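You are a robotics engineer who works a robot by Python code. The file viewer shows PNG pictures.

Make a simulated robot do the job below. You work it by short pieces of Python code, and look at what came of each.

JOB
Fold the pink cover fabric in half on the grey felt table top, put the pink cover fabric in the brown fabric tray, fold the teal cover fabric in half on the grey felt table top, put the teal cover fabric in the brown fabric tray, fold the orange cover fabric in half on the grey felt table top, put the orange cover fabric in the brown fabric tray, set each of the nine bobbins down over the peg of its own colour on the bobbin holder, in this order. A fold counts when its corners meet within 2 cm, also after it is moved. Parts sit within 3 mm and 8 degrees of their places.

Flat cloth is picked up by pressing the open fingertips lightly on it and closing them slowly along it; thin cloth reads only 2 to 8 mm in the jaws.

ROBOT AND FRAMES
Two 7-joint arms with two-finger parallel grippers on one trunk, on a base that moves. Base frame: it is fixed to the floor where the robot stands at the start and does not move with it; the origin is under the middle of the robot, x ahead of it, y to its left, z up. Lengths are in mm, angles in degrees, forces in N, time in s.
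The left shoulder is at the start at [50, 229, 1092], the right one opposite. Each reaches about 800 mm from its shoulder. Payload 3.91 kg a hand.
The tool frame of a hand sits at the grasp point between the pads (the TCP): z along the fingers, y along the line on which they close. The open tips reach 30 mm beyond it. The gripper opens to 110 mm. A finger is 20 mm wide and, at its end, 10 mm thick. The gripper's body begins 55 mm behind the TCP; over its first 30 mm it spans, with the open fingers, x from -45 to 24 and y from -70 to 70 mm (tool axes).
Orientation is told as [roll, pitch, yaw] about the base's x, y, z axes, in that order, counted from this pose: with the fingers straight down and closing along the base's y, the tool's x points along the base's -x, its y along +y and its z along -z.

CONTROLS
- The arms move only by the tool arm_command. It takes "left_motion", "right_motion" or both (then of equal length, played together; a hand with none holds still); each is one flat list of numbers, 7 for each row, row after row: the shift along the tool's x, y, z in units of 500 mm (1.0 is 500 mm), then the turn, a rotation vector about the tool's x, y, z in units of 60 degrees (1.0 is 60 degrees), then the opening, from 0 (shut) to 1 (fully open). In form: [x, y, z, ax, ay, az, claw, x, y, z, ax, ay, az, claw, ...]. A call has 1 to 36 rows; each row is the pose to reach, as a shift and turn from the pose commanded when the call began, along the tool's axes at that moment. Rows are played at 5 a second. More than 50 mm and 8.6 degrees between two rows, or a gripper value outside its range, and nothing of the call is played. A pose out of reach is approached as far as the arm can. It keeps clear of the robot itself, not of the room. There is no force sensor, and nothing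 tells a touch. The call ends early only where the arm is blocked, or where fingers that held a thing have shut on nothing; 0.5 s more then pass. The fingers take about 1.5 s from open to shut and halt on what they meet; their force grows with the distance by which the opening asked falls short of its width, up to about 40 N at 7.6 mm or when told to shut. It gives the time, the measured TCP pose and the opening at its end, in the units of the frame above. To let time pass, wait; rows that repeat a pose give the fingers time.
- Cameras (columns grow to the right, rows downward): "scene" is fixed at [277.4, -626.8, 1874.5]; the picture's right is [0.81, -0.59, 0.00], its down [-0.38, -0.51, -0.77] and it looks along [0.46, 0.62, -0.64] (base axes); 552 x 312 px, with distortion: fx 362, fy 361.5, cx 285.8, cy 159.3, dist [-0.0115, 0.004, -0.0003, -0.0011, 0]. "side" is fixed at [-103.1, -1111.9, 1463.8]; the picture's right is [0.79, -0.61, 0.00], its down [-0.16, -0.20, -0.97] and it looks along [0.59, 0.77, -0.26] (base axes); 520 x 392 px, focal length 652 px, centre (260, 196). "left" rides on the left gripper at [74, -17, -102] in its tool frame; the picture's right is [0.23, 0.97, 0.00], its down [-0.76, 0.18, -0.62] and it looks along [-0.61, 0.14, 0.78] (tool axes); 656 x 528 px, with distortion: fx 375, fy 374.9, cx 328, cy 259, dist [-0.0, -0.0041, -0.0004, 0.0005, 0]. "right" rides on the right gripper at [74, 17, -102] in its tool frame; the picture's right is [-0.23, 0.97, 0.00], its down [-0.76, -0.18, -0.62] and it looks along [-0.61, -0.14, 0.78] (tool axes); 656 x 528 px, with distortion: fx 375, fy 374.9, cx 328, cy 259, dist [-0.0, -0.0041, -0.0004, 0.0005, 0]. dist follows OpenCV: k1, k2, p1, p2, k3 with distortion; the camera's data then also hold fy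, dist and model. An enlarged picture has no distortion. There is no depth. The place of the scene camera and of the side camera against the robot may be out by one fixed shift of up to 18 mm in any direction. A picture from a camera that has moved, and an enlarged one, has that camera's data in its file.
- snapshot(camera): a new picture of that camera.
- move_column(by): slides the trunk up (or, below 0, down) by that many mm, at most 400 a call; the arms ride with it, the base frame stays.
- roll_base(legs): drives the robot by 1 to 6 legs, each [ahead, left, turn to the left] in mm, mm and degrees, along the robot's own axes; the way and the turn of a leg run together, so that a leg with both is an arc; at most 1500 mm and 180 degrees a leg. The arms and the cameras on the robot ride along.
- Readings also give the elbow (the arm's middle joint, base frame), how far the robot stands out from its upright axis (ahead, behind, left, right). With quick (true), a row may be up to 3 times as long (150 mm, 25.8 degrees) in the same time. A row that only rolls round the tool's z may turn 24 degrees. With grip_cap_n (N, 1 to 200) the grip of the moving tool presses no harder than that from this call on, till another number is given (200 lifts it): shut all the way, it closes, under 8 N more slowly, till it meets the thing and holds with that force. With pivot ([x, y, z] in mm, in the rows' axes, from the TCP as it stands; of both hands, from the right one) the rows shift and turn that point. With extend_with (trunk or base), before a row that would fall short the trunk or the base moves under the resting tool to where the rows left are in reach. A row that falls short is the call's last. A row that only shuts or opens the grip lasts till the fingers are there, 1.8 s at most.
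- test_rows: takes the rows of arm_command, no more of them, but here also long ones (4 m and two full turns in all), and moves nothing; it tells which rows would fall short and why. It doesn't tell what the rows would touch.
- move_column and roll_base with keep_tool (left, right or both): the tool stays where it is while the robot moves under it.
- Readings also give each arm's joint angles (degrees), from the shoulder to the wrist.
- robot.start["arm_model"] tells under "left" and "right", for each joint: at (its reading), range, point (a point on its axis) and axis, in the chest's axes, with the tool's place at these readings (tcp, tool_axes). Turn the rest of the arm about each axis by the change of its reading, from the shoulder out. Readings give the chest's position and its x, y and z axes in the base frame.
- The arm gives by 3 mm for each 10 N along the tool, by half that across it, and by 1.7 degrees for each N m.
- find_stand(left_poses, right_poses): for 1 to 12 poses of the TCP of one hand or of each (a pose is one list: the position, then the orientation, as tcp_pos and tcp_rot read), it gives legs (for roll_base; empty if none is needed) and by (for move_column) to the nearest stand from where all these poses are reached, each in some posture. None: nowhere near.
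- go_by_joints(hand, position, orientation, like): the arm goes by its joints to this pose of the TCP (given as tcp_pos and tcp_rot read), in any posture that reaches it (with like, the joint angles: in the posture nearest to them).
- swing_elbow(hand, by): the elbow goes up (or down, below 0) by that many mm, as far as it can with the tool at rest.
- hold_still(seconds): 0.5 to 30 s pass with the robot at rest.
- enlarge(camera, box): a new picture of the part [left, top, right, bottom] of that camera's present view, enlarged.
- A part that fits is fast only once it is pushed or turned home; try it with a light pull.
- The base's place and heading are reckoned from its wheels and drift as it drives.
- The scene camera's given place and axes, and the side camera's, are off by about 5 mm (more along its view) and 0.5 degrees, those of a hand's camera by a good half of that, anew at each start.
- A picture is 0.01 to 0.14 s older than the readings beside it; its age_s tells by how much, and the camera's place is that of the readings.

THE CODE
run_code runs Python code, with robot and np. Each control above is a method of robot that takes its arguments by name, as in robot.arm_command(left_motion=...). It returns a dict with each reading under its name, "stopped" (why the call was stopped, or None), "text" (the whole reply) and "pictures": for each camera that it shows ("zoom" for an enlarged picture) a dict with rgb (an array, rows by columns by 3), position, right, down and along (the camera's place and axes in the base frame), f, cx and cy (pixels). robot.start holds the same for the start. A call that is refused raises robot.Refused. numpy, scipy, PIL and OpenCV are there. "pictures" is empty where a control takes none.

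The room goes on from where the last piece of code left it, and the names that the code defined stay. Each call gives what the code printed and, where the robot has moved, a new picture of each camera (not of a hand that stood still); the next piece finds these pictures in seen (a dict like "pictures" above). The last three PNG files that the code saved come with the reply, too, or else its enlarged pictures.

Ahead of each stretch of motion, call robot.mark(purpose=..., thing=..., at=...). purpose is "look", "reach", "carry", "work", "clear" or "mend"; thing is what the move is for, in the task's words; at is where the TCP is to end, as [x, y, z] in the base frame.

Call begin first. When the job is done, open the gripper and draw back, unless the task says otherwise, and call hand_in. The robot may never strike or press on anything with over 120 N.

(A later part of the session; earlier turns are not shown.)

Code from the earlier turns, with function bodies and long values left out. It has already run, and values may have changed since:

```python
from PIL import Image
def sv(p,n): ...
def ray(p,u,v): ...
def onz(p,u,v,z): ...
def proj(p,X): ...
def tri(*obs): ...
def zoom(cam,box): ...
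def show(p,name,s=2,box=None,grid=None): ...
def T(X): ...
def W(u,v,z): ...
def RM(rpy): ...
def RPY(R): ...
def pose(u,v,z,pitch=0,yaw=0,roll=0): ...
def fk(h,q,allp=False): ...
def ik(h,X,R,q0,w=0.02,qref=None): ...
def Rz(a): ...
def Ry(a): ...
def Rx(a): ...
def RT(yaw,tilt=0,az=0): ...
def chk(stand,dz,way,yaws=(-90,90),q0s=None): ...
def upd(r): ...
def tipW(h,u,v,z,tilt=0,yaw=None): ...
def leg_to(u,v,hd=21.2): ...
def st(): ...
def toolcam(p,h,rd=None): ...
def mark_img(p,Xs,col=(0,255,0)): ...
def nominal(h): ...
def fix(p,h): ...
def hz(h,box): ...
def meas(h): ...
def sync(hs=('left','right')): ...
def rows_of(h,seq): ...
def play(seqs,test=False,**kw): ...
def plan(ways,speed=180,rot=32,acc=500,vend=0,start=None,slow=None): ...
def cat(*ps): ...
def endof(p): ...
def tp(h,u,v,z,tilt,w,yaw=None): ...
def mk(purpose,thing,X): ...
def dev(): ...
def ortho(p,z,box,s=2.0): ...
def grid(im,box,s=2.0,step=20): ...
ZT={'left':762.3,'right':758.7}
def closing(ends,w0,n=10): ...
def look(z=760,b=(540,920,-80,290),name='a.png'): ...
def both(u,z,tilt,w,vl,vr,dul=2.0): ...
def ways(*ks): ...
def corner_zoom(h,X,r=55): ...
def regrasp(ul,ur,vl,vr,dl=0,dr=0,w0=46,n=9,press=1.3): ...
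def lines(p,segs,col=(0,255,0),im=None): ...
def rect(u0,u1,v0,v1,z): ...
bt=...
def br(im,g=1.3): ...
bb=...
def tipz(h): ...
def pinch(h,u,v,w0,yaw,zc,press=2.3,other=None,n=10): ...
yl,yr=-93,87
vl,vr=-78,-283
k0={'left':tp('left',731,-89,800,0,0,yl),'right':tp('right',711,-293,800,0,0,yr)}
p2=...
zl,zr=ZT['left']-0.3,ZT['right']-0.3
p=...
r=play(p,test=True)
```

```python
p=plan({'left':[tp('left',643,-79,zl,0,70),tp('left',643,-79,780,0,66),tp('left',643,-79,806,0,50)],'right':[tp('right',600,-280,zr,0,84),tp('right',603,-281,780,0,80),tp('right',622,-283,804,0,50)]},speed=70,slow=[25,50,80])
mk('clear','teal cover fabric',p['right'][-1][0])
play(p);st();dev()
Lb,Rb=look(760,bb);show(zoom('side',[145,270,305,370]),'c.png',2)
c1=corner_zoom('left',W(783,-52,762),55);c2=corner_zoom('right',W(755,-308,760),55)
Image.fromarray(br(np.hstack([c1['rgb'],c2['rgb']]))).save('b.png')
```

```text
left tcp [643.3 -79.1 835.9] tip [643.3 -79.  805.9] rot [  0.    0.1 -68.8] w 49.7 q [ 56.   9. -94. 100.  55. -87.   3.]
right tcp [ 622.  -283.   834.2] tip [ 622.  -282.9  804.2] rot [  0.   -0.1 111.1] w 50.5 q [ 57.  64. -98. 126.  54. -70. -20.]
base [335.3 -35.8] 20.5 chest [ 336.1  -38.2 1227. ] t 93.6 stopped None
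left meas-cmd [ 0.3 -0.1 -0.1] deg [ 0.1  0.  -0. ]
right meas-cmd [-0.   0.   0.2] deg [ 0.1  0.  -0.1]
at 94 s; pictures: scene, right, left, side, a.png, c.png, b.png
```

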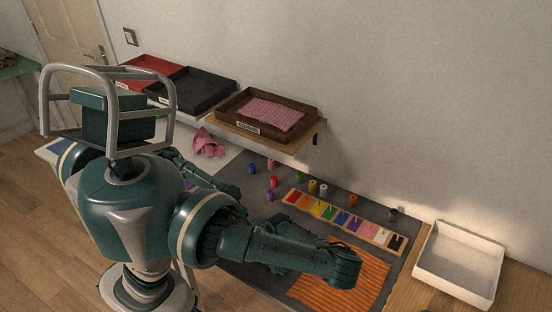

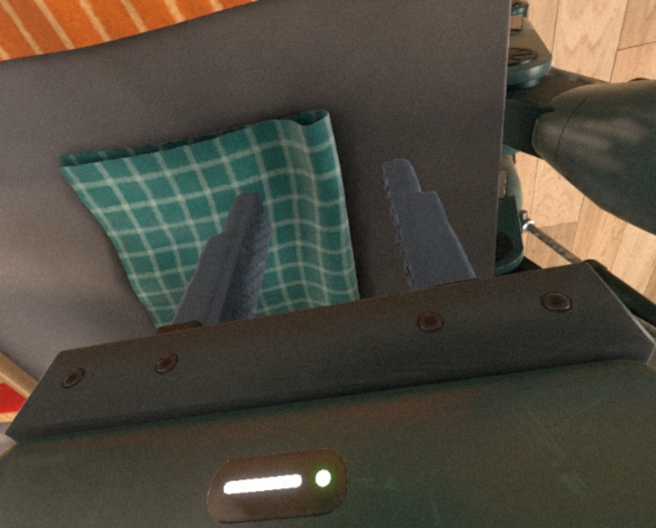

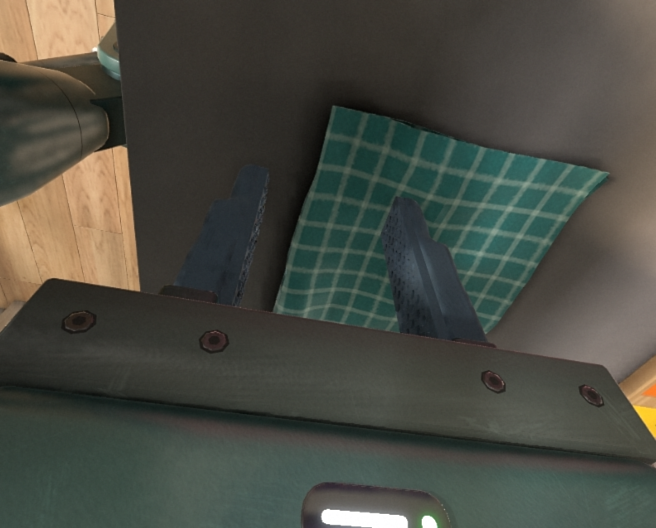

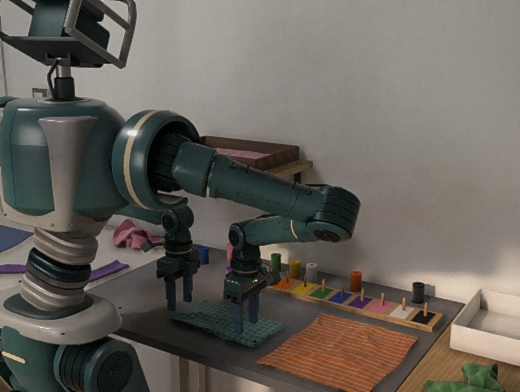

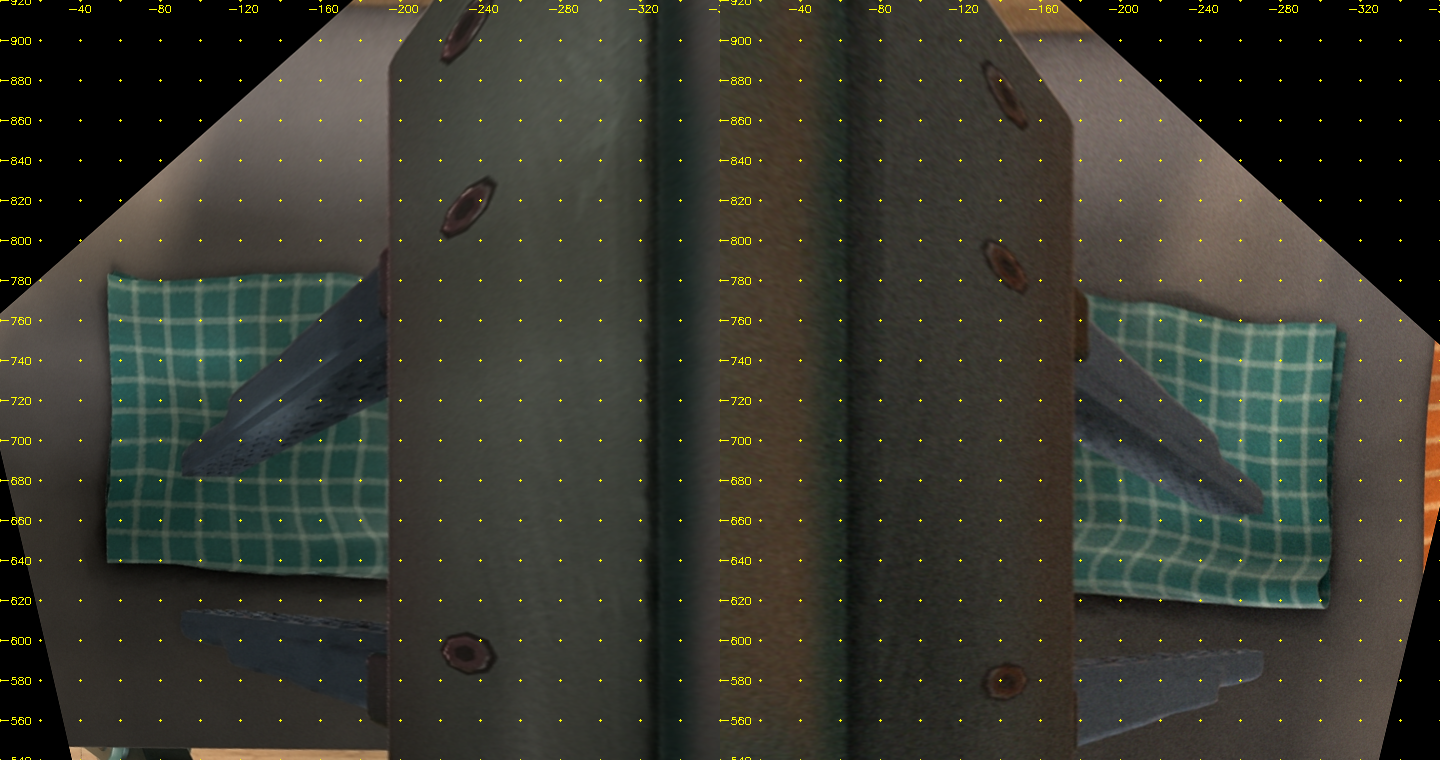

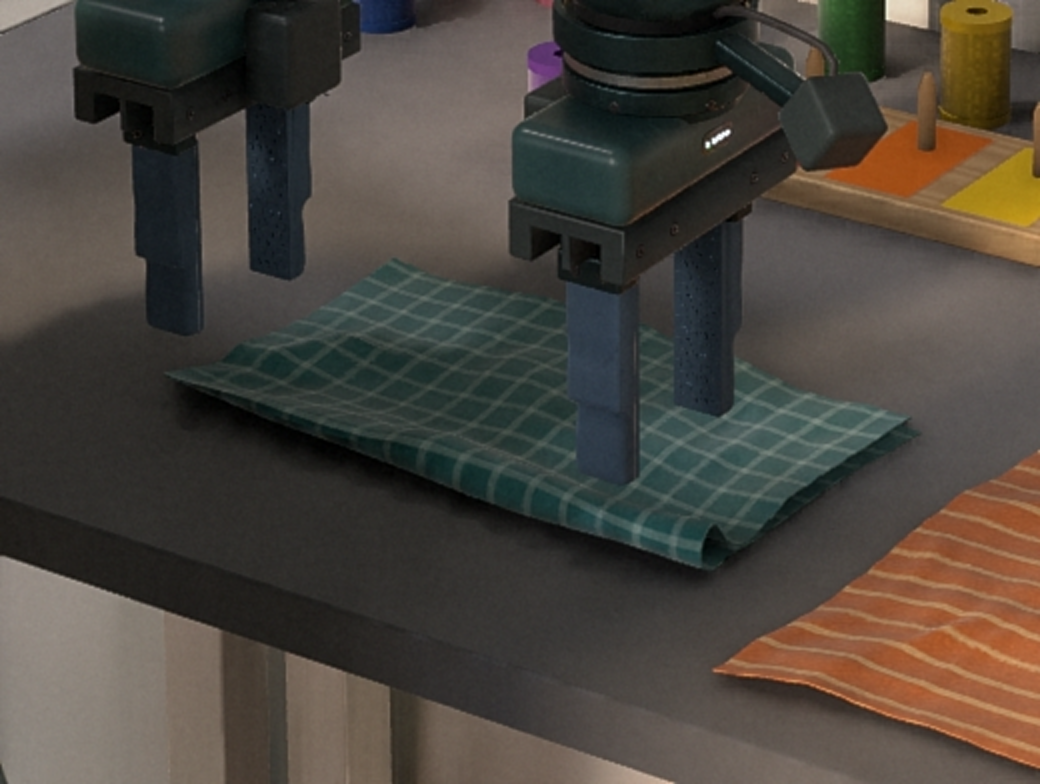

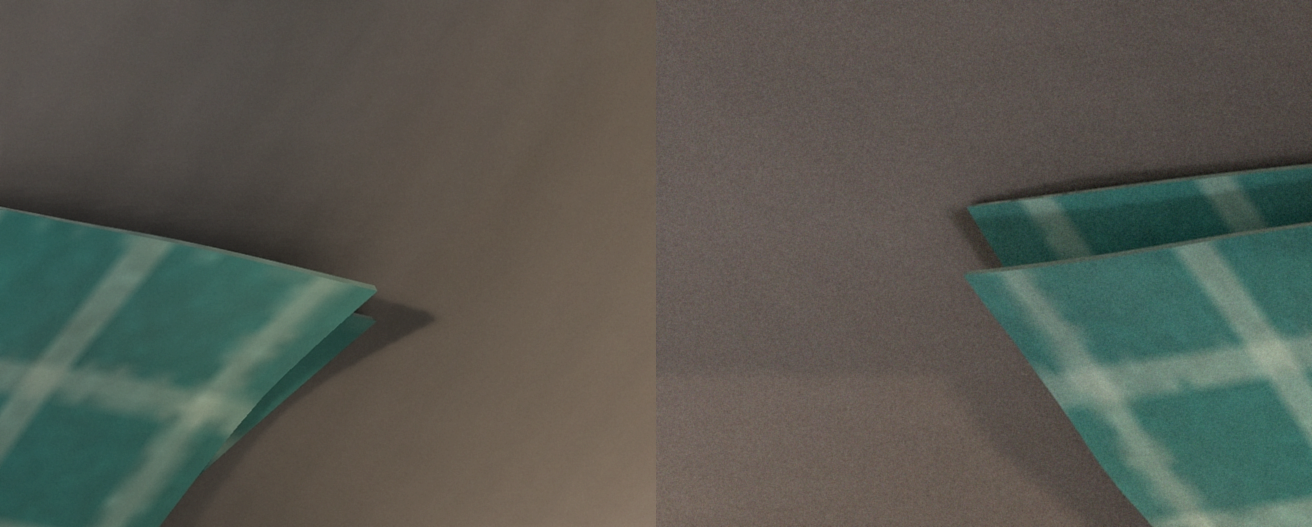

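```python
p=regrasp(665,644,-80,-280,dl=0,dr=2)
mk('reach','teal cover fabric',p['left'][-1][0])
play(p);st();dev()
Lb,Rb=look(760,bb);show(zoom('side',[145,270,305,370]),'c.png',2)
ZG2=zoom('scene',[190,75,340,165])
```

```text
left tcp [663.3 -80.3 792.3] tip [663.3 -80.4 762.3] rot [ -0.1  -0.1 -69. ] w 7.6 q [ 53.   8. -96.  91.  53. -81.  -3.]
right tcp [ 641.1 -279.6  790.6] tip [ 641.  -279.7  760.6] rot [  0.1   0.1 111.3] w 1.9 q [ 53.  58. -99. 116.  52. -65. -22.]
base [335.4 -35.7] 20.5 chest [ 336.1  -38.2 1226.9] t 97.1 stopped None
left meas-cmd [-0.7 -0.3  0.6] deg [-0.1  0.1 -0.2]
right meas-cmd [0.1 0.4 0.7] deg [-0.1  0.1  0.1]
at 97 s; pictures: scene, right, left, side, a.png, c.png
```

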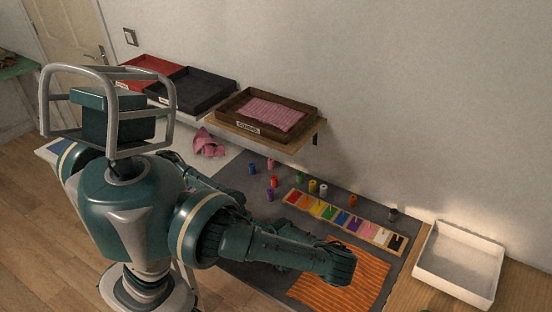

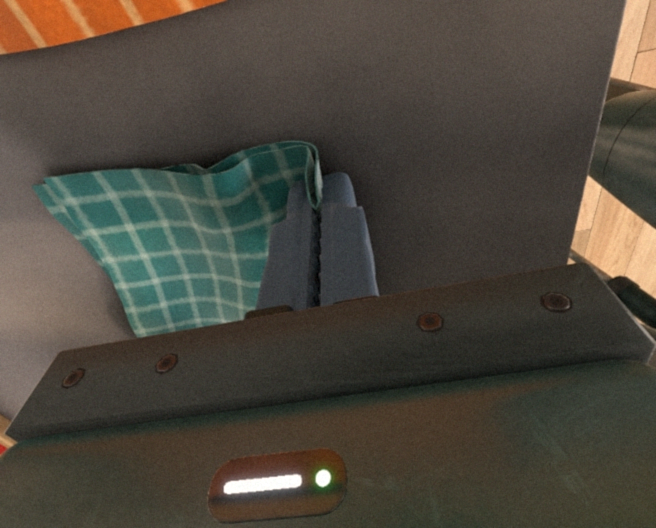

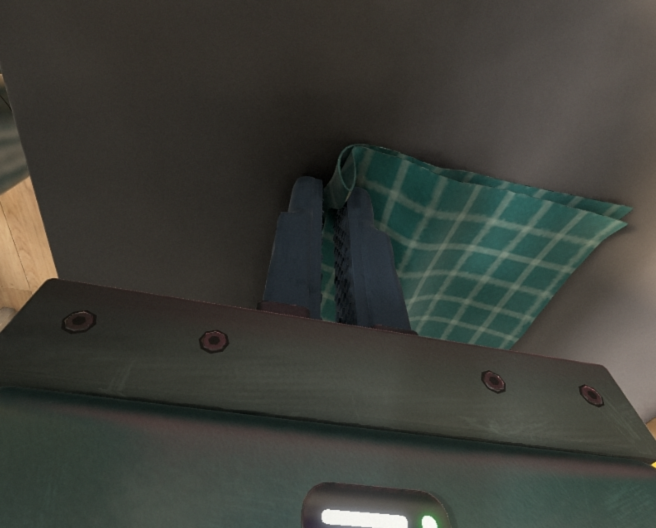

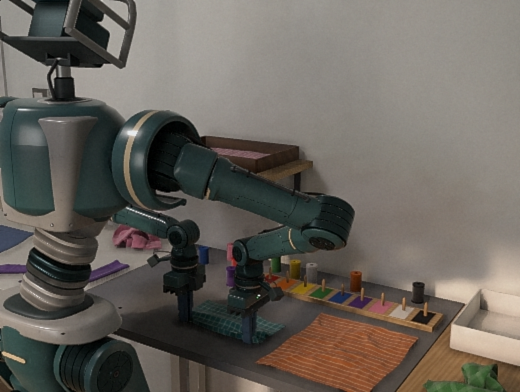

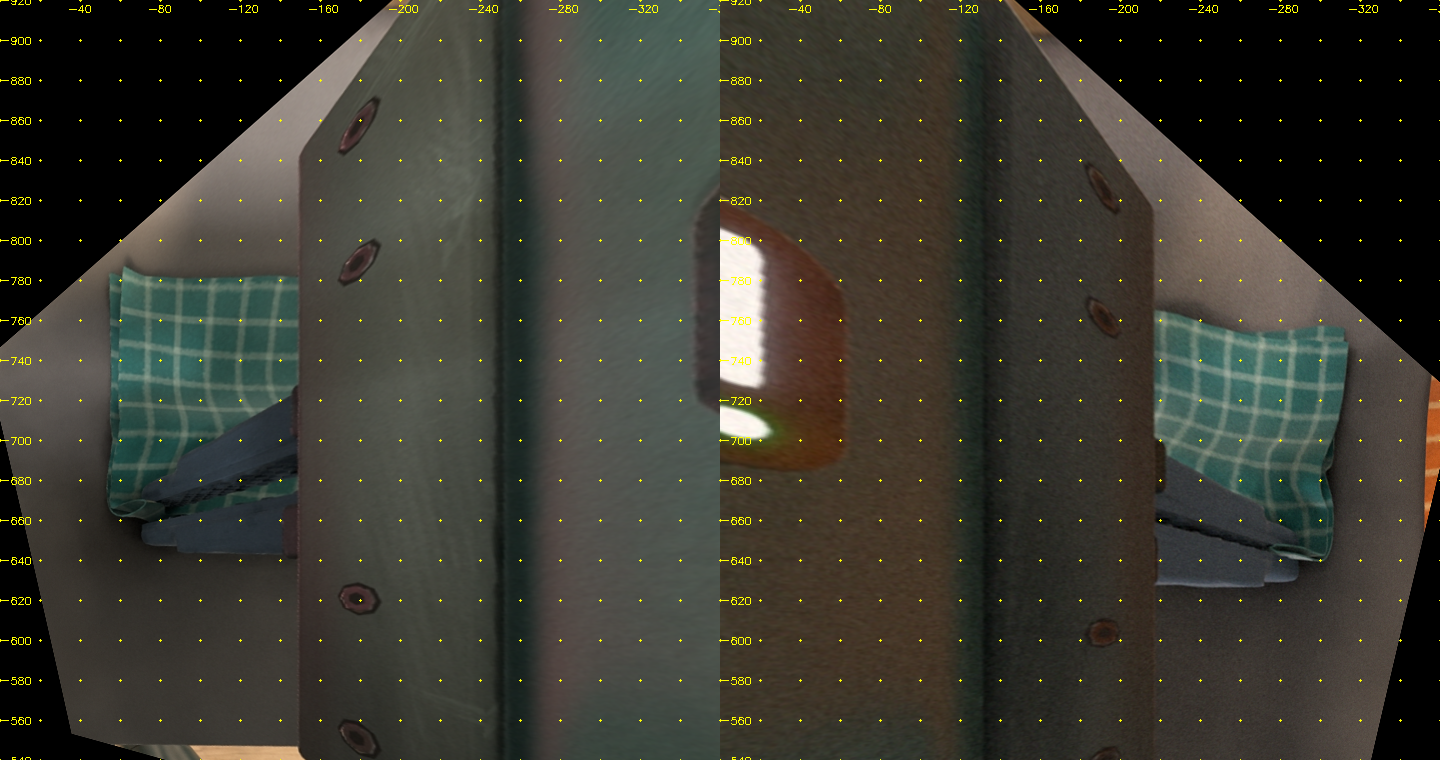

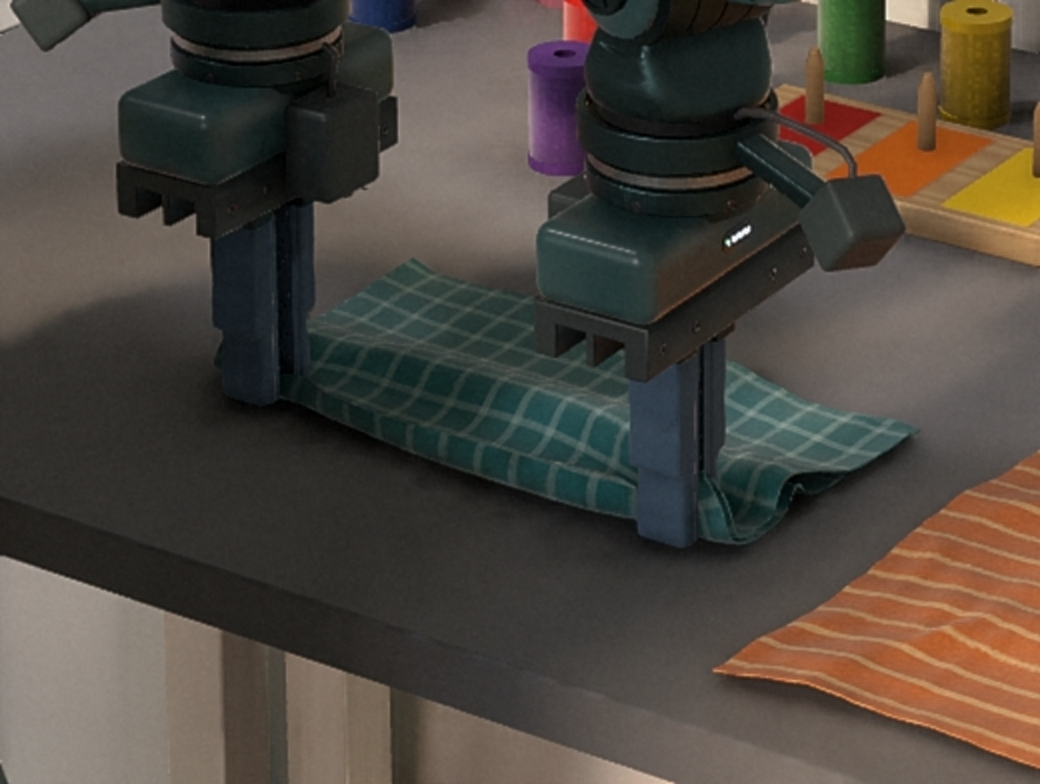

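```python
vl,vr=127,-73
p=plan(ways(both(668,810,0,0,-78,-278,9),both(720,905,12,0,-55,-255,4),both(780,1090,33,0,45,-155,2),both(835,1292,52,0,vl-5,vr-5,2)),speed=200,slow=[90,140,210,210])
print(len(p['left']))
r=play(p,test=True)
if 'every row' in r['text']:
    mk('carry','teal cover fabric',W(1000,27,1140))
    play(p);st();dev()
    Image.fromarray(br(np.hstack([hz('left',[100,0,400,240])['rgb'],hz('right',[260,0,560,240])['rgb']]))).save('b.png')
    show(zoom('scene',[180,60,330,160]),'c.png',2)
```

```text
20
every row is in reach
left tcp [ 813.6  122.  1312.4] tip [ 837.2  121.9 1293.9] rot [ 51.9   0.1 -69. ] w 1.9 q [ 103.   42.  -63.  118.   64. -101.  -24.]
right tcp [ 809.6  -78.3 1311. ] tip [ 833.1  -78.2 1292.4] rot [-51.7  -0.1 111.2] w 1.9 q [ 112.   22.  -74.  108.   64. -101.  -10.]
base [335.4 -35.8] 20.5 chest [ 336.3  -38.4 1228.3] t 101.6 stopped None
left meas-cmd [ 0.2 -0.   0.4] deg [ 0.1  0.1 -0.2]
right meas-cmd [ 0.2 -0.3  0.8] deg [-0.   0.3  0. ]
at 102 s; pictures: scene, right, left, side, b.png, c.png
```

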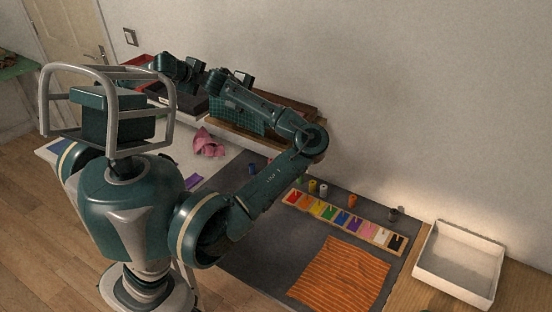

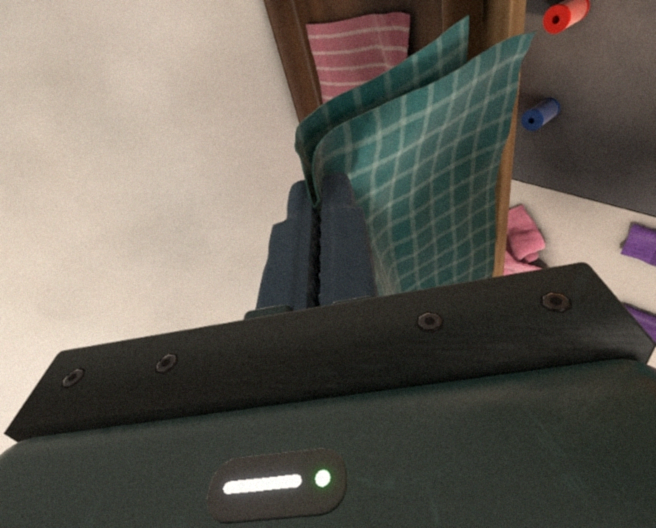

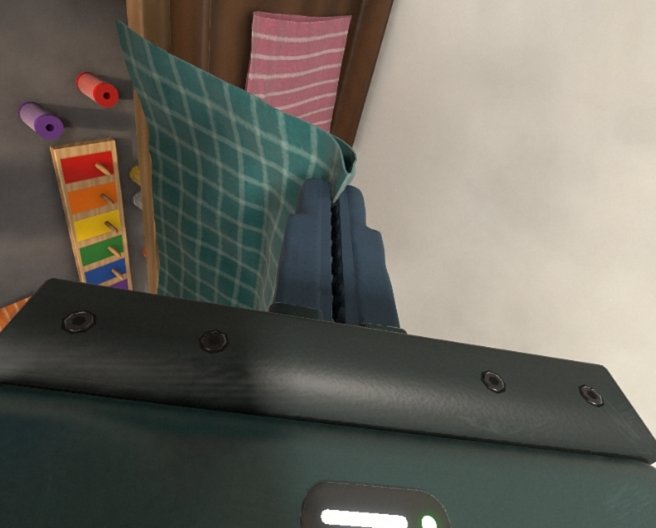

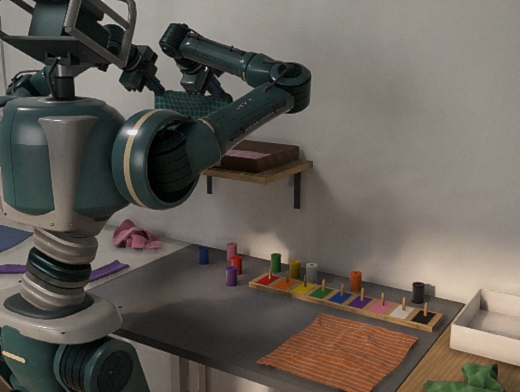

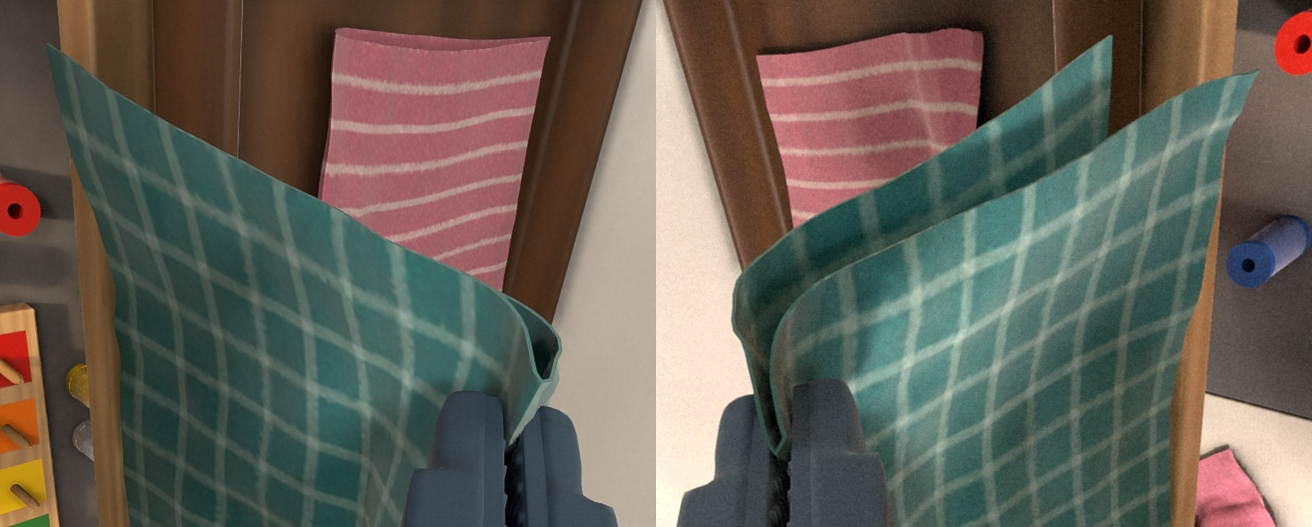

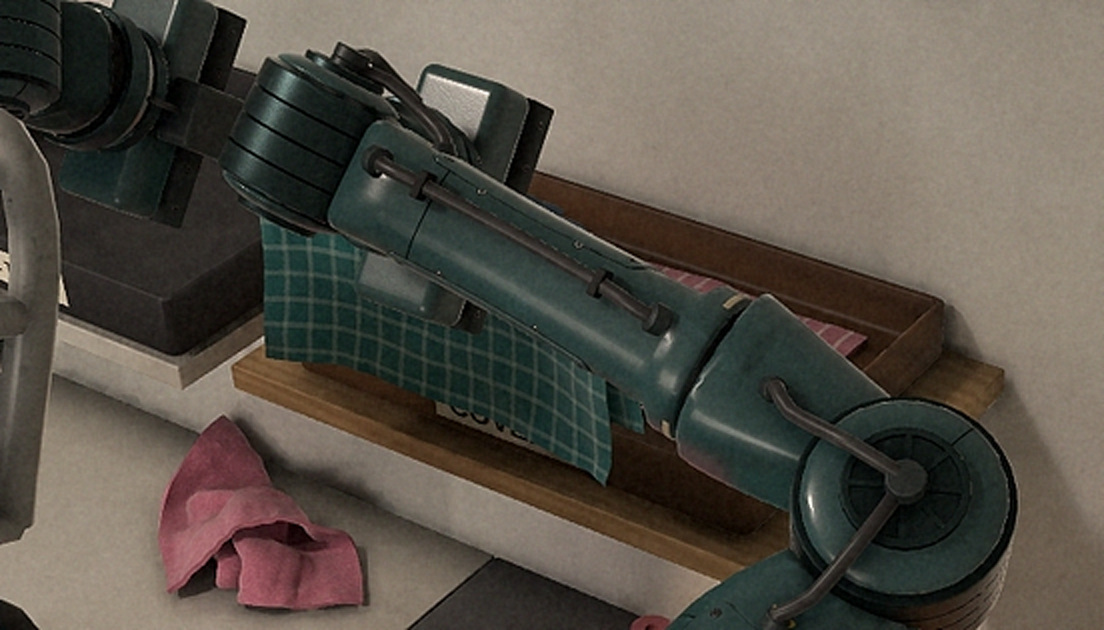

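```python
a=hz('left',[100,0,400,240]);b_=hz('right',[260,0,560,240]);c=zoom('scene',[180,60,330,160])
for nm,o in (('nearL',[(a,48,44),(c,133,179)]),('nearR',[(b_,603,71),(c,303,242.5)]),('farR',[(b_,456,35),(c,321.5,216.5)])):
    X,e=tri(*o);print(nm,T(X),e)
print('pink edge',T(onz(a,550,37,1101)),T(onz(b_,101,55,1097)),'crease',T(onz(a,335,30,1105)),T(onz(b_,326,31,1101)))
print('far wall',T(onz(a,592,10,1097)),T(onz(b_,56,10,1094)),'near rim',T(onz(a,241,30,1128)),T(onz(b_,399,30,1124)))
```

```text
nearL [ 833.3  152.8 1150. ] [3.6, 3.6]
nearR [ 815.8 -102.9 1166.7] [2.6, 2.6]
farR [ 827.4 -119.3 1200.1] [2.5, 2.5]
pink edge [1109.3  157.4 1101. ] [1103.3 -105.  1097. ] crease [ 967.5  151.8 1105. ] [ 954.6 -105.4 1101. ]
far wall [1146.7  170.4 1097. ] [1137.6 -126.  1094. ] near rim [ 908.2  153.4 1128. ] [ 904.3 -107.8 1124. ]
at 102 s; pictures: 187_zoom.png, 188_zoom.png, 189_zoom.png
```

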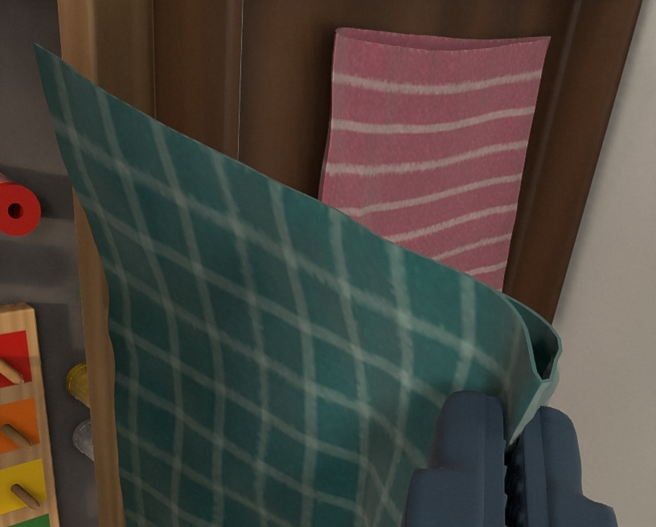

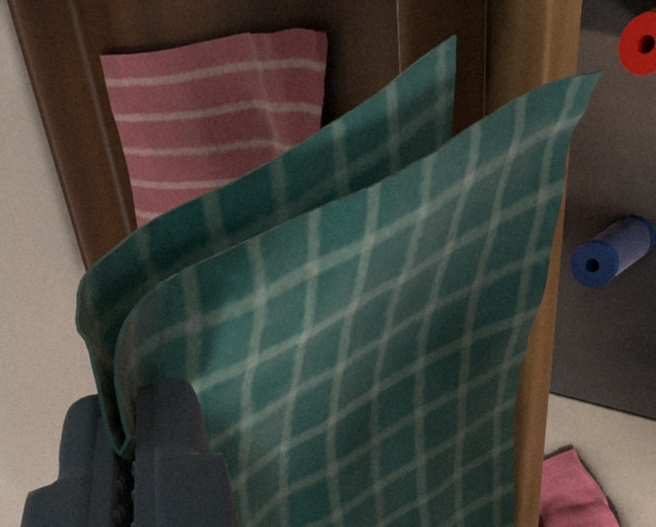

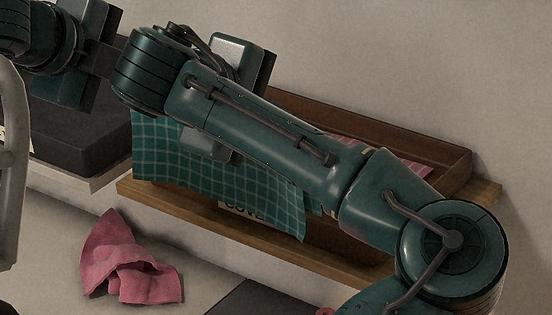

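```python
p=plan(ways(both(965,1296,55,0,vl,vr),both(1080,1282,58,0,vl,vr),both(1106,1255,57,0,vl,vr),both(1092,1237,54,0,vl,vr),both(1062,1220,50,0,vl,vr),both(1036,1198,44,0,vl,vr),both(990,1150,31,0,vl,vr),both(960,1122,22,0,vl,vr),both(950,1114,19,0,vl,vr)),speed=150,slow=[150,130,60,55,60,75,85,75,45],acc=300)
print(len(p['left']))
r=play(p,test=True)
if 'every row' in r['text']:
    mk('carry','teal cover fabric',p['left'][-1][0])
    play(p);st();dev()
    La,Ra=look(1104,bt)
    c1=corner_zoom('left',W(1080,152,1104),80);c2=corner_zoom('right',W(1075,-98,1100),80)
    Image.fromarray(br(np.hstack([c1['rgb'],c2['rgb']]))).save('b.png')
    show(zoom('scene',[190,75,340,165]),'c.png',2)
```

```text
29
every row is in reach
left tcp [ 941.7  126.9 1143.5] tip [ 951.7  126.9 1115.2] rot [ 19.3   0.  -68.9] w 1.9 q [ 89.  29. -70.  76.  70. -95. -46.]
right tcp [ 938.2  -73.1 1141.8] tip [ 947.8  -73.1 1113.4] rot [-18.8   0.  111.2] w 1.9 q [ 95.  10. -79.  64.  74. -92. -37.]
base [335.3 -35.8] 20.5 chest [ 336.2  -38.4 1227.2] t 108.3 stopped None
left meas-cmd [-0.5 -0.1 -0.4] deg [ 0.1 -0.3 -0.1]
right meas-cmd [-0.1 -0.1 -0.3] deg [-0.1  0.2  0. ]
at 108 s; pictures: scene, right, left, side, a.png, b.png, c.png
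```

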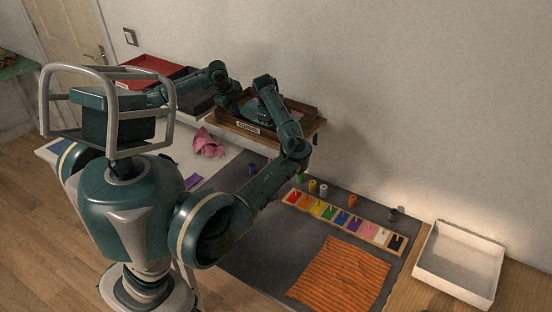

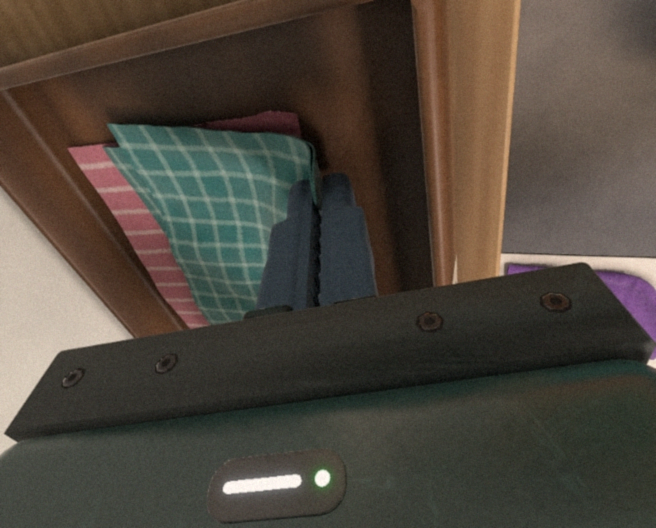

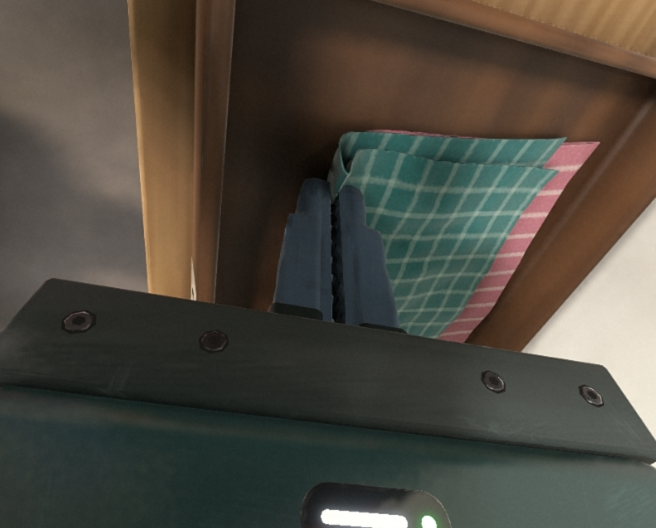

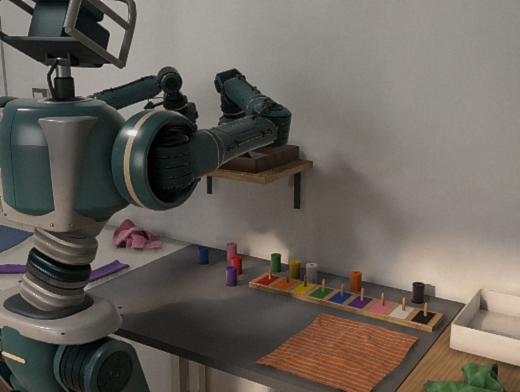

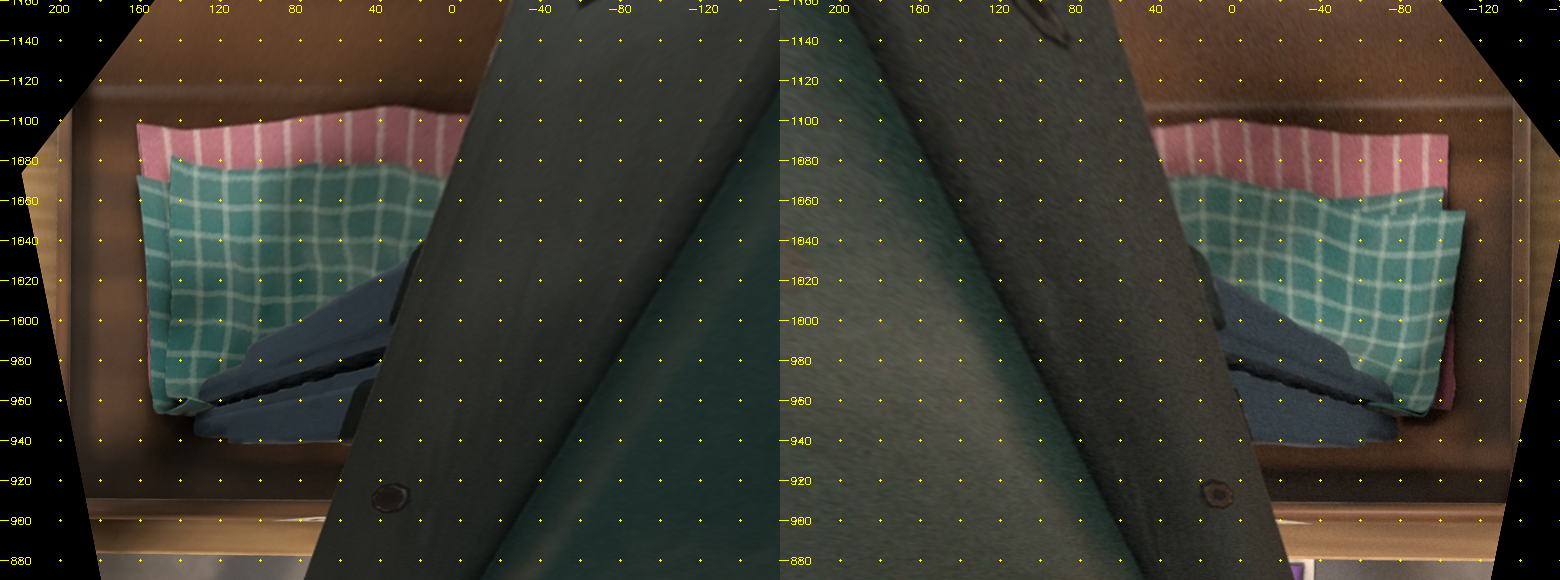

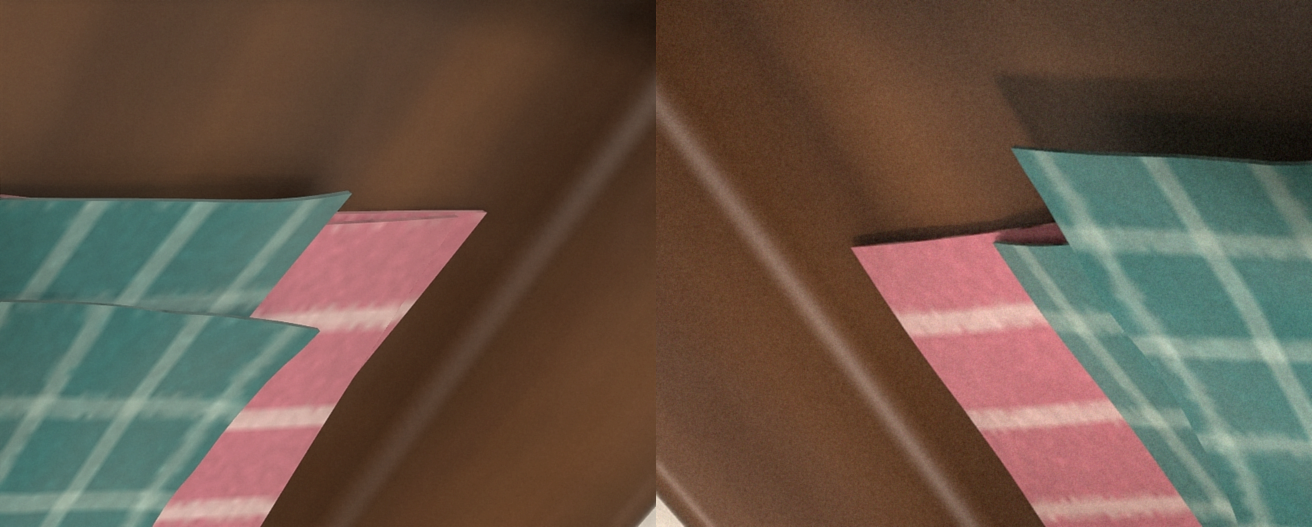

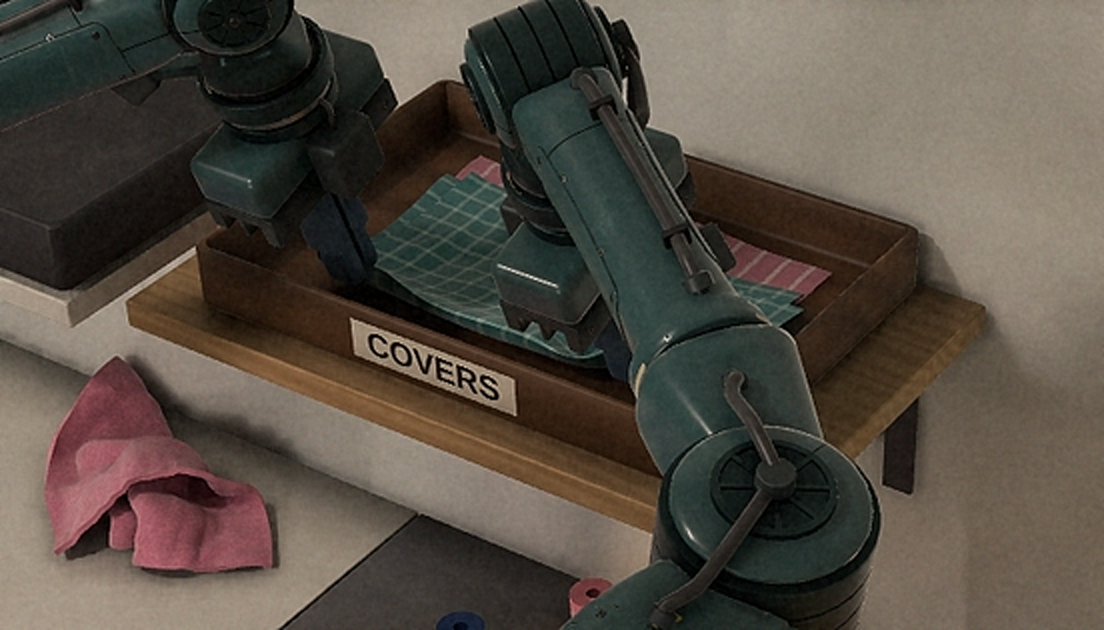

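```python
p=plan(ways(both(946,1116,19,18,vl,vr),both(948,1128,20,26,vl,vr),both(975,1155,24,24,vl,vr)),speed=70,slow=[25,40,80])
mk('clear','teal cover fabric',p['left'][-1][0])
play(p);st();dev()
Lc,Rc=look(1104,bt)
c3=corner_zoom('left',W(1080,152,1104),70);c4=corner_zoom('right',W(1065,-104,1100),70)
Image.fromarray(br(np.hstack([c3['rgb'],c4['rgb']]))).save('b.png')
show(zoom('scene',[190,75,340,165]),'c.png',2)
```

```text
left tcp [ 964.6  127.2 1183.9] tip [ 976.8  127.2 1156.5] rot [ 24.    0.  -68.9] w 25.7 q [ 94.  26. -71.  71.  70. -93. -49.]
right tcp [ 960.7  -73.  1182.4] tip [ 972.8  -73.  1154.9] rot [-23.7   0.  111.2] w 25.9 q [ 98.   7. -78.  58.  72. -91. -41.]
base [335.4 -35.8] 20.5 chest [ 336.2  -38.3 1224.9] t 110.0 stopped None
left meas-cmd [-0.2  0.2 -0. ] deg [ 0.   0.  -0.1]
right meas-cmd [-0.1  0.   0.3] deg [-0.1  0.3  0. ]
at 110 s; pictures: scene, right, left, side, a.png, b.png, c.png
```

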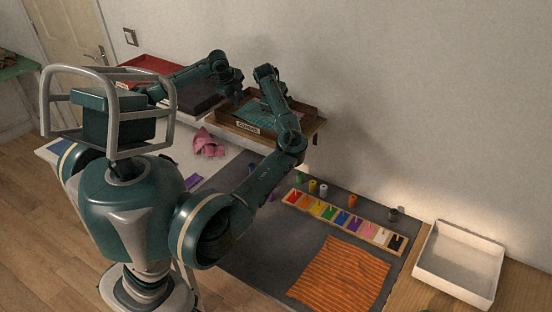

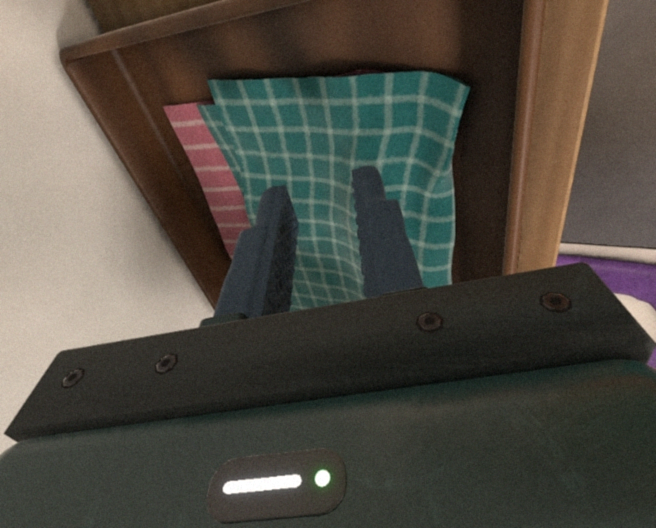

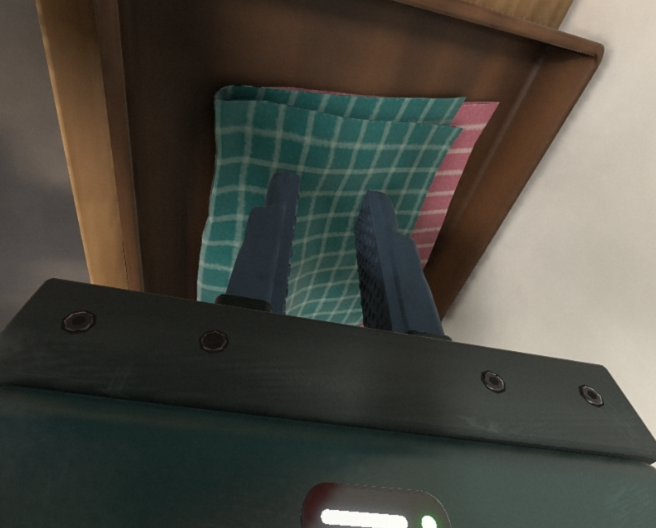

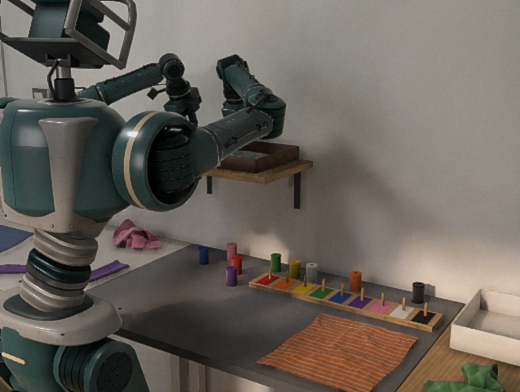

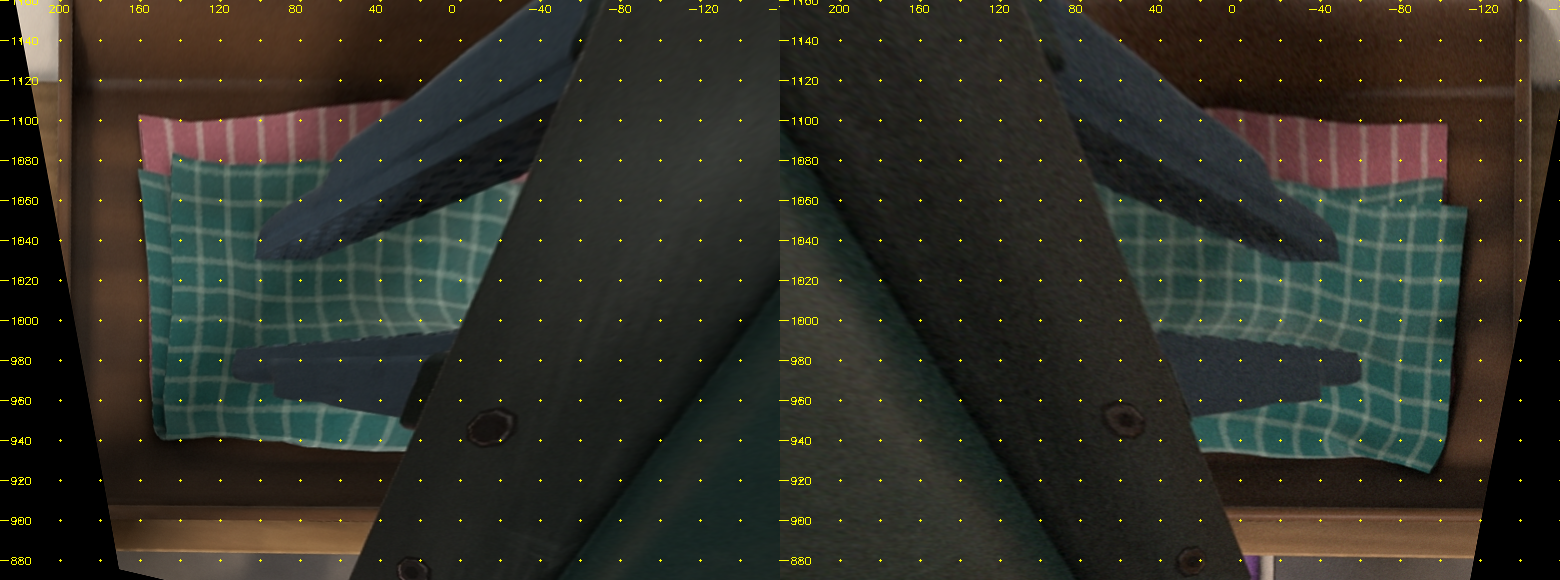

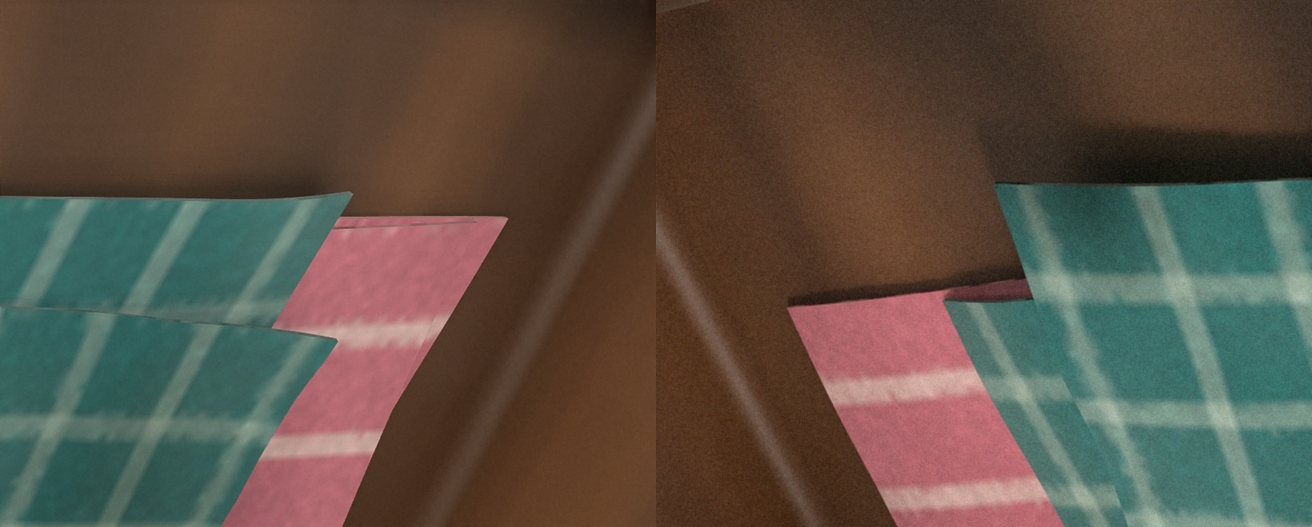

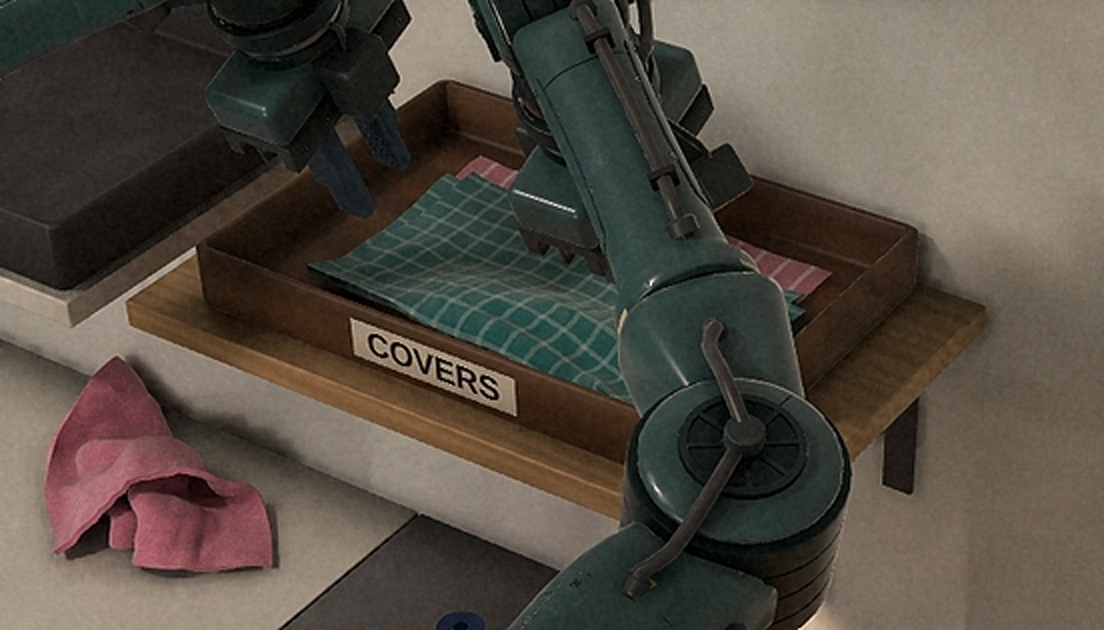

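```python
P={}
for nm,o in (('Ltop',[(c1,319,331),(c3,337,339)]),('Lbot',[(c1,351,192),(c3,352,192)]),('Lpink',[(c1,486,212),(c3,507,218)]),('Rtop',[(c2,356,149),(c4,339,183)]),('Rbot',[(c2,339,242),(c4,288,299)]),('Rpink',[(c2,196,247),(c4,132,306)])):
    X,e=tri(*o);P[nm]=T(X);print(nm,T(X),e)
print(P['Ltop']-P['Lbot'],P['Rtop']-P['Rbot'])
```

```text
Ltop [1086.6  143.  1103.7] [0.1, 0.1]
Lbot [1084.   159.4 1098.2] [0.0, 0.0]
Lpink [1115.5  158.3 1095.7] [0.1, 0.1]
Rtop [1059.6 -112.1 1099.2] [0.6, 0.6]
Rbot [1084.2  -97.9 1090. ] [0.3, 0.3]
Rpink [1113.4  -99.5 1089.2] [0.3, 0.3]
[  2.6 -16.4   5.5] [-24.6 -14.1   9.1]
at 110 s; pictures: none, as the robot has not moved
```

```python
wl=[tp('left',1004,116,1125,19,0),tp('left',1007,115,1104,18,0),tp('left',1006,124,1104,18,0)]
wr=[tp('right',996,-74,1121,19,0),tp('right',998,-76,1100,18,0),tp('right',1011,-67,1100,18,0)]
p1=plan({'left':wl[:2],'right':wr[:2]},speed=70,slow=[70,30])
p2=plan({'left':wl[2:],'right':wr[2:]},speed=20,start=endof(p1))
r=play(cat(p1,p2),test=True)
if 'every row' in r['text']:
    mk('mend','teal cover fabric',wr[-1][0])
    play(cat(p1,p2));st();dev()
    Lc,Rc=look(1102,bt)
    c1=corner_zoom('left',W(1080,152,1104),80);c2=corner_zoom('right',W(1072,-104,1100),80)
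    Image.fromarray(br(np.hstack([c1['rgb'],c2['rgb']]))).save('b.png')
```

```text
every row is in reach
left tcp [ 996.4  123.6 1132.7] tip [1005.7  123.7 1104.2] rot [ 18.    0.1 -68.9] w 0.0 q [ 91.  19. -72.  54.  70. -90. -57.]
right tcp [1001.7  -67.4 1129. ] tip [1011.   -67.4 1100.5] rot [-18.    0.  111.1] w 0.0 q [ 95.  -5. -78.  31.  72. -86. -55.]
base [335.3 -35.8] 20.5 chest [ 336.   -38.2 1224.9] t 112.7 stopped None
left meas-cmd [-0.3 -0.4  0.2] deg [ 0.1  0.  -0.1]
right meas-cmd [-0.  -0.4  0.5] deg [-0.  -0.  -0.1]
at 113 s; pictures: scene, right, left, side, a.png, b.png
```

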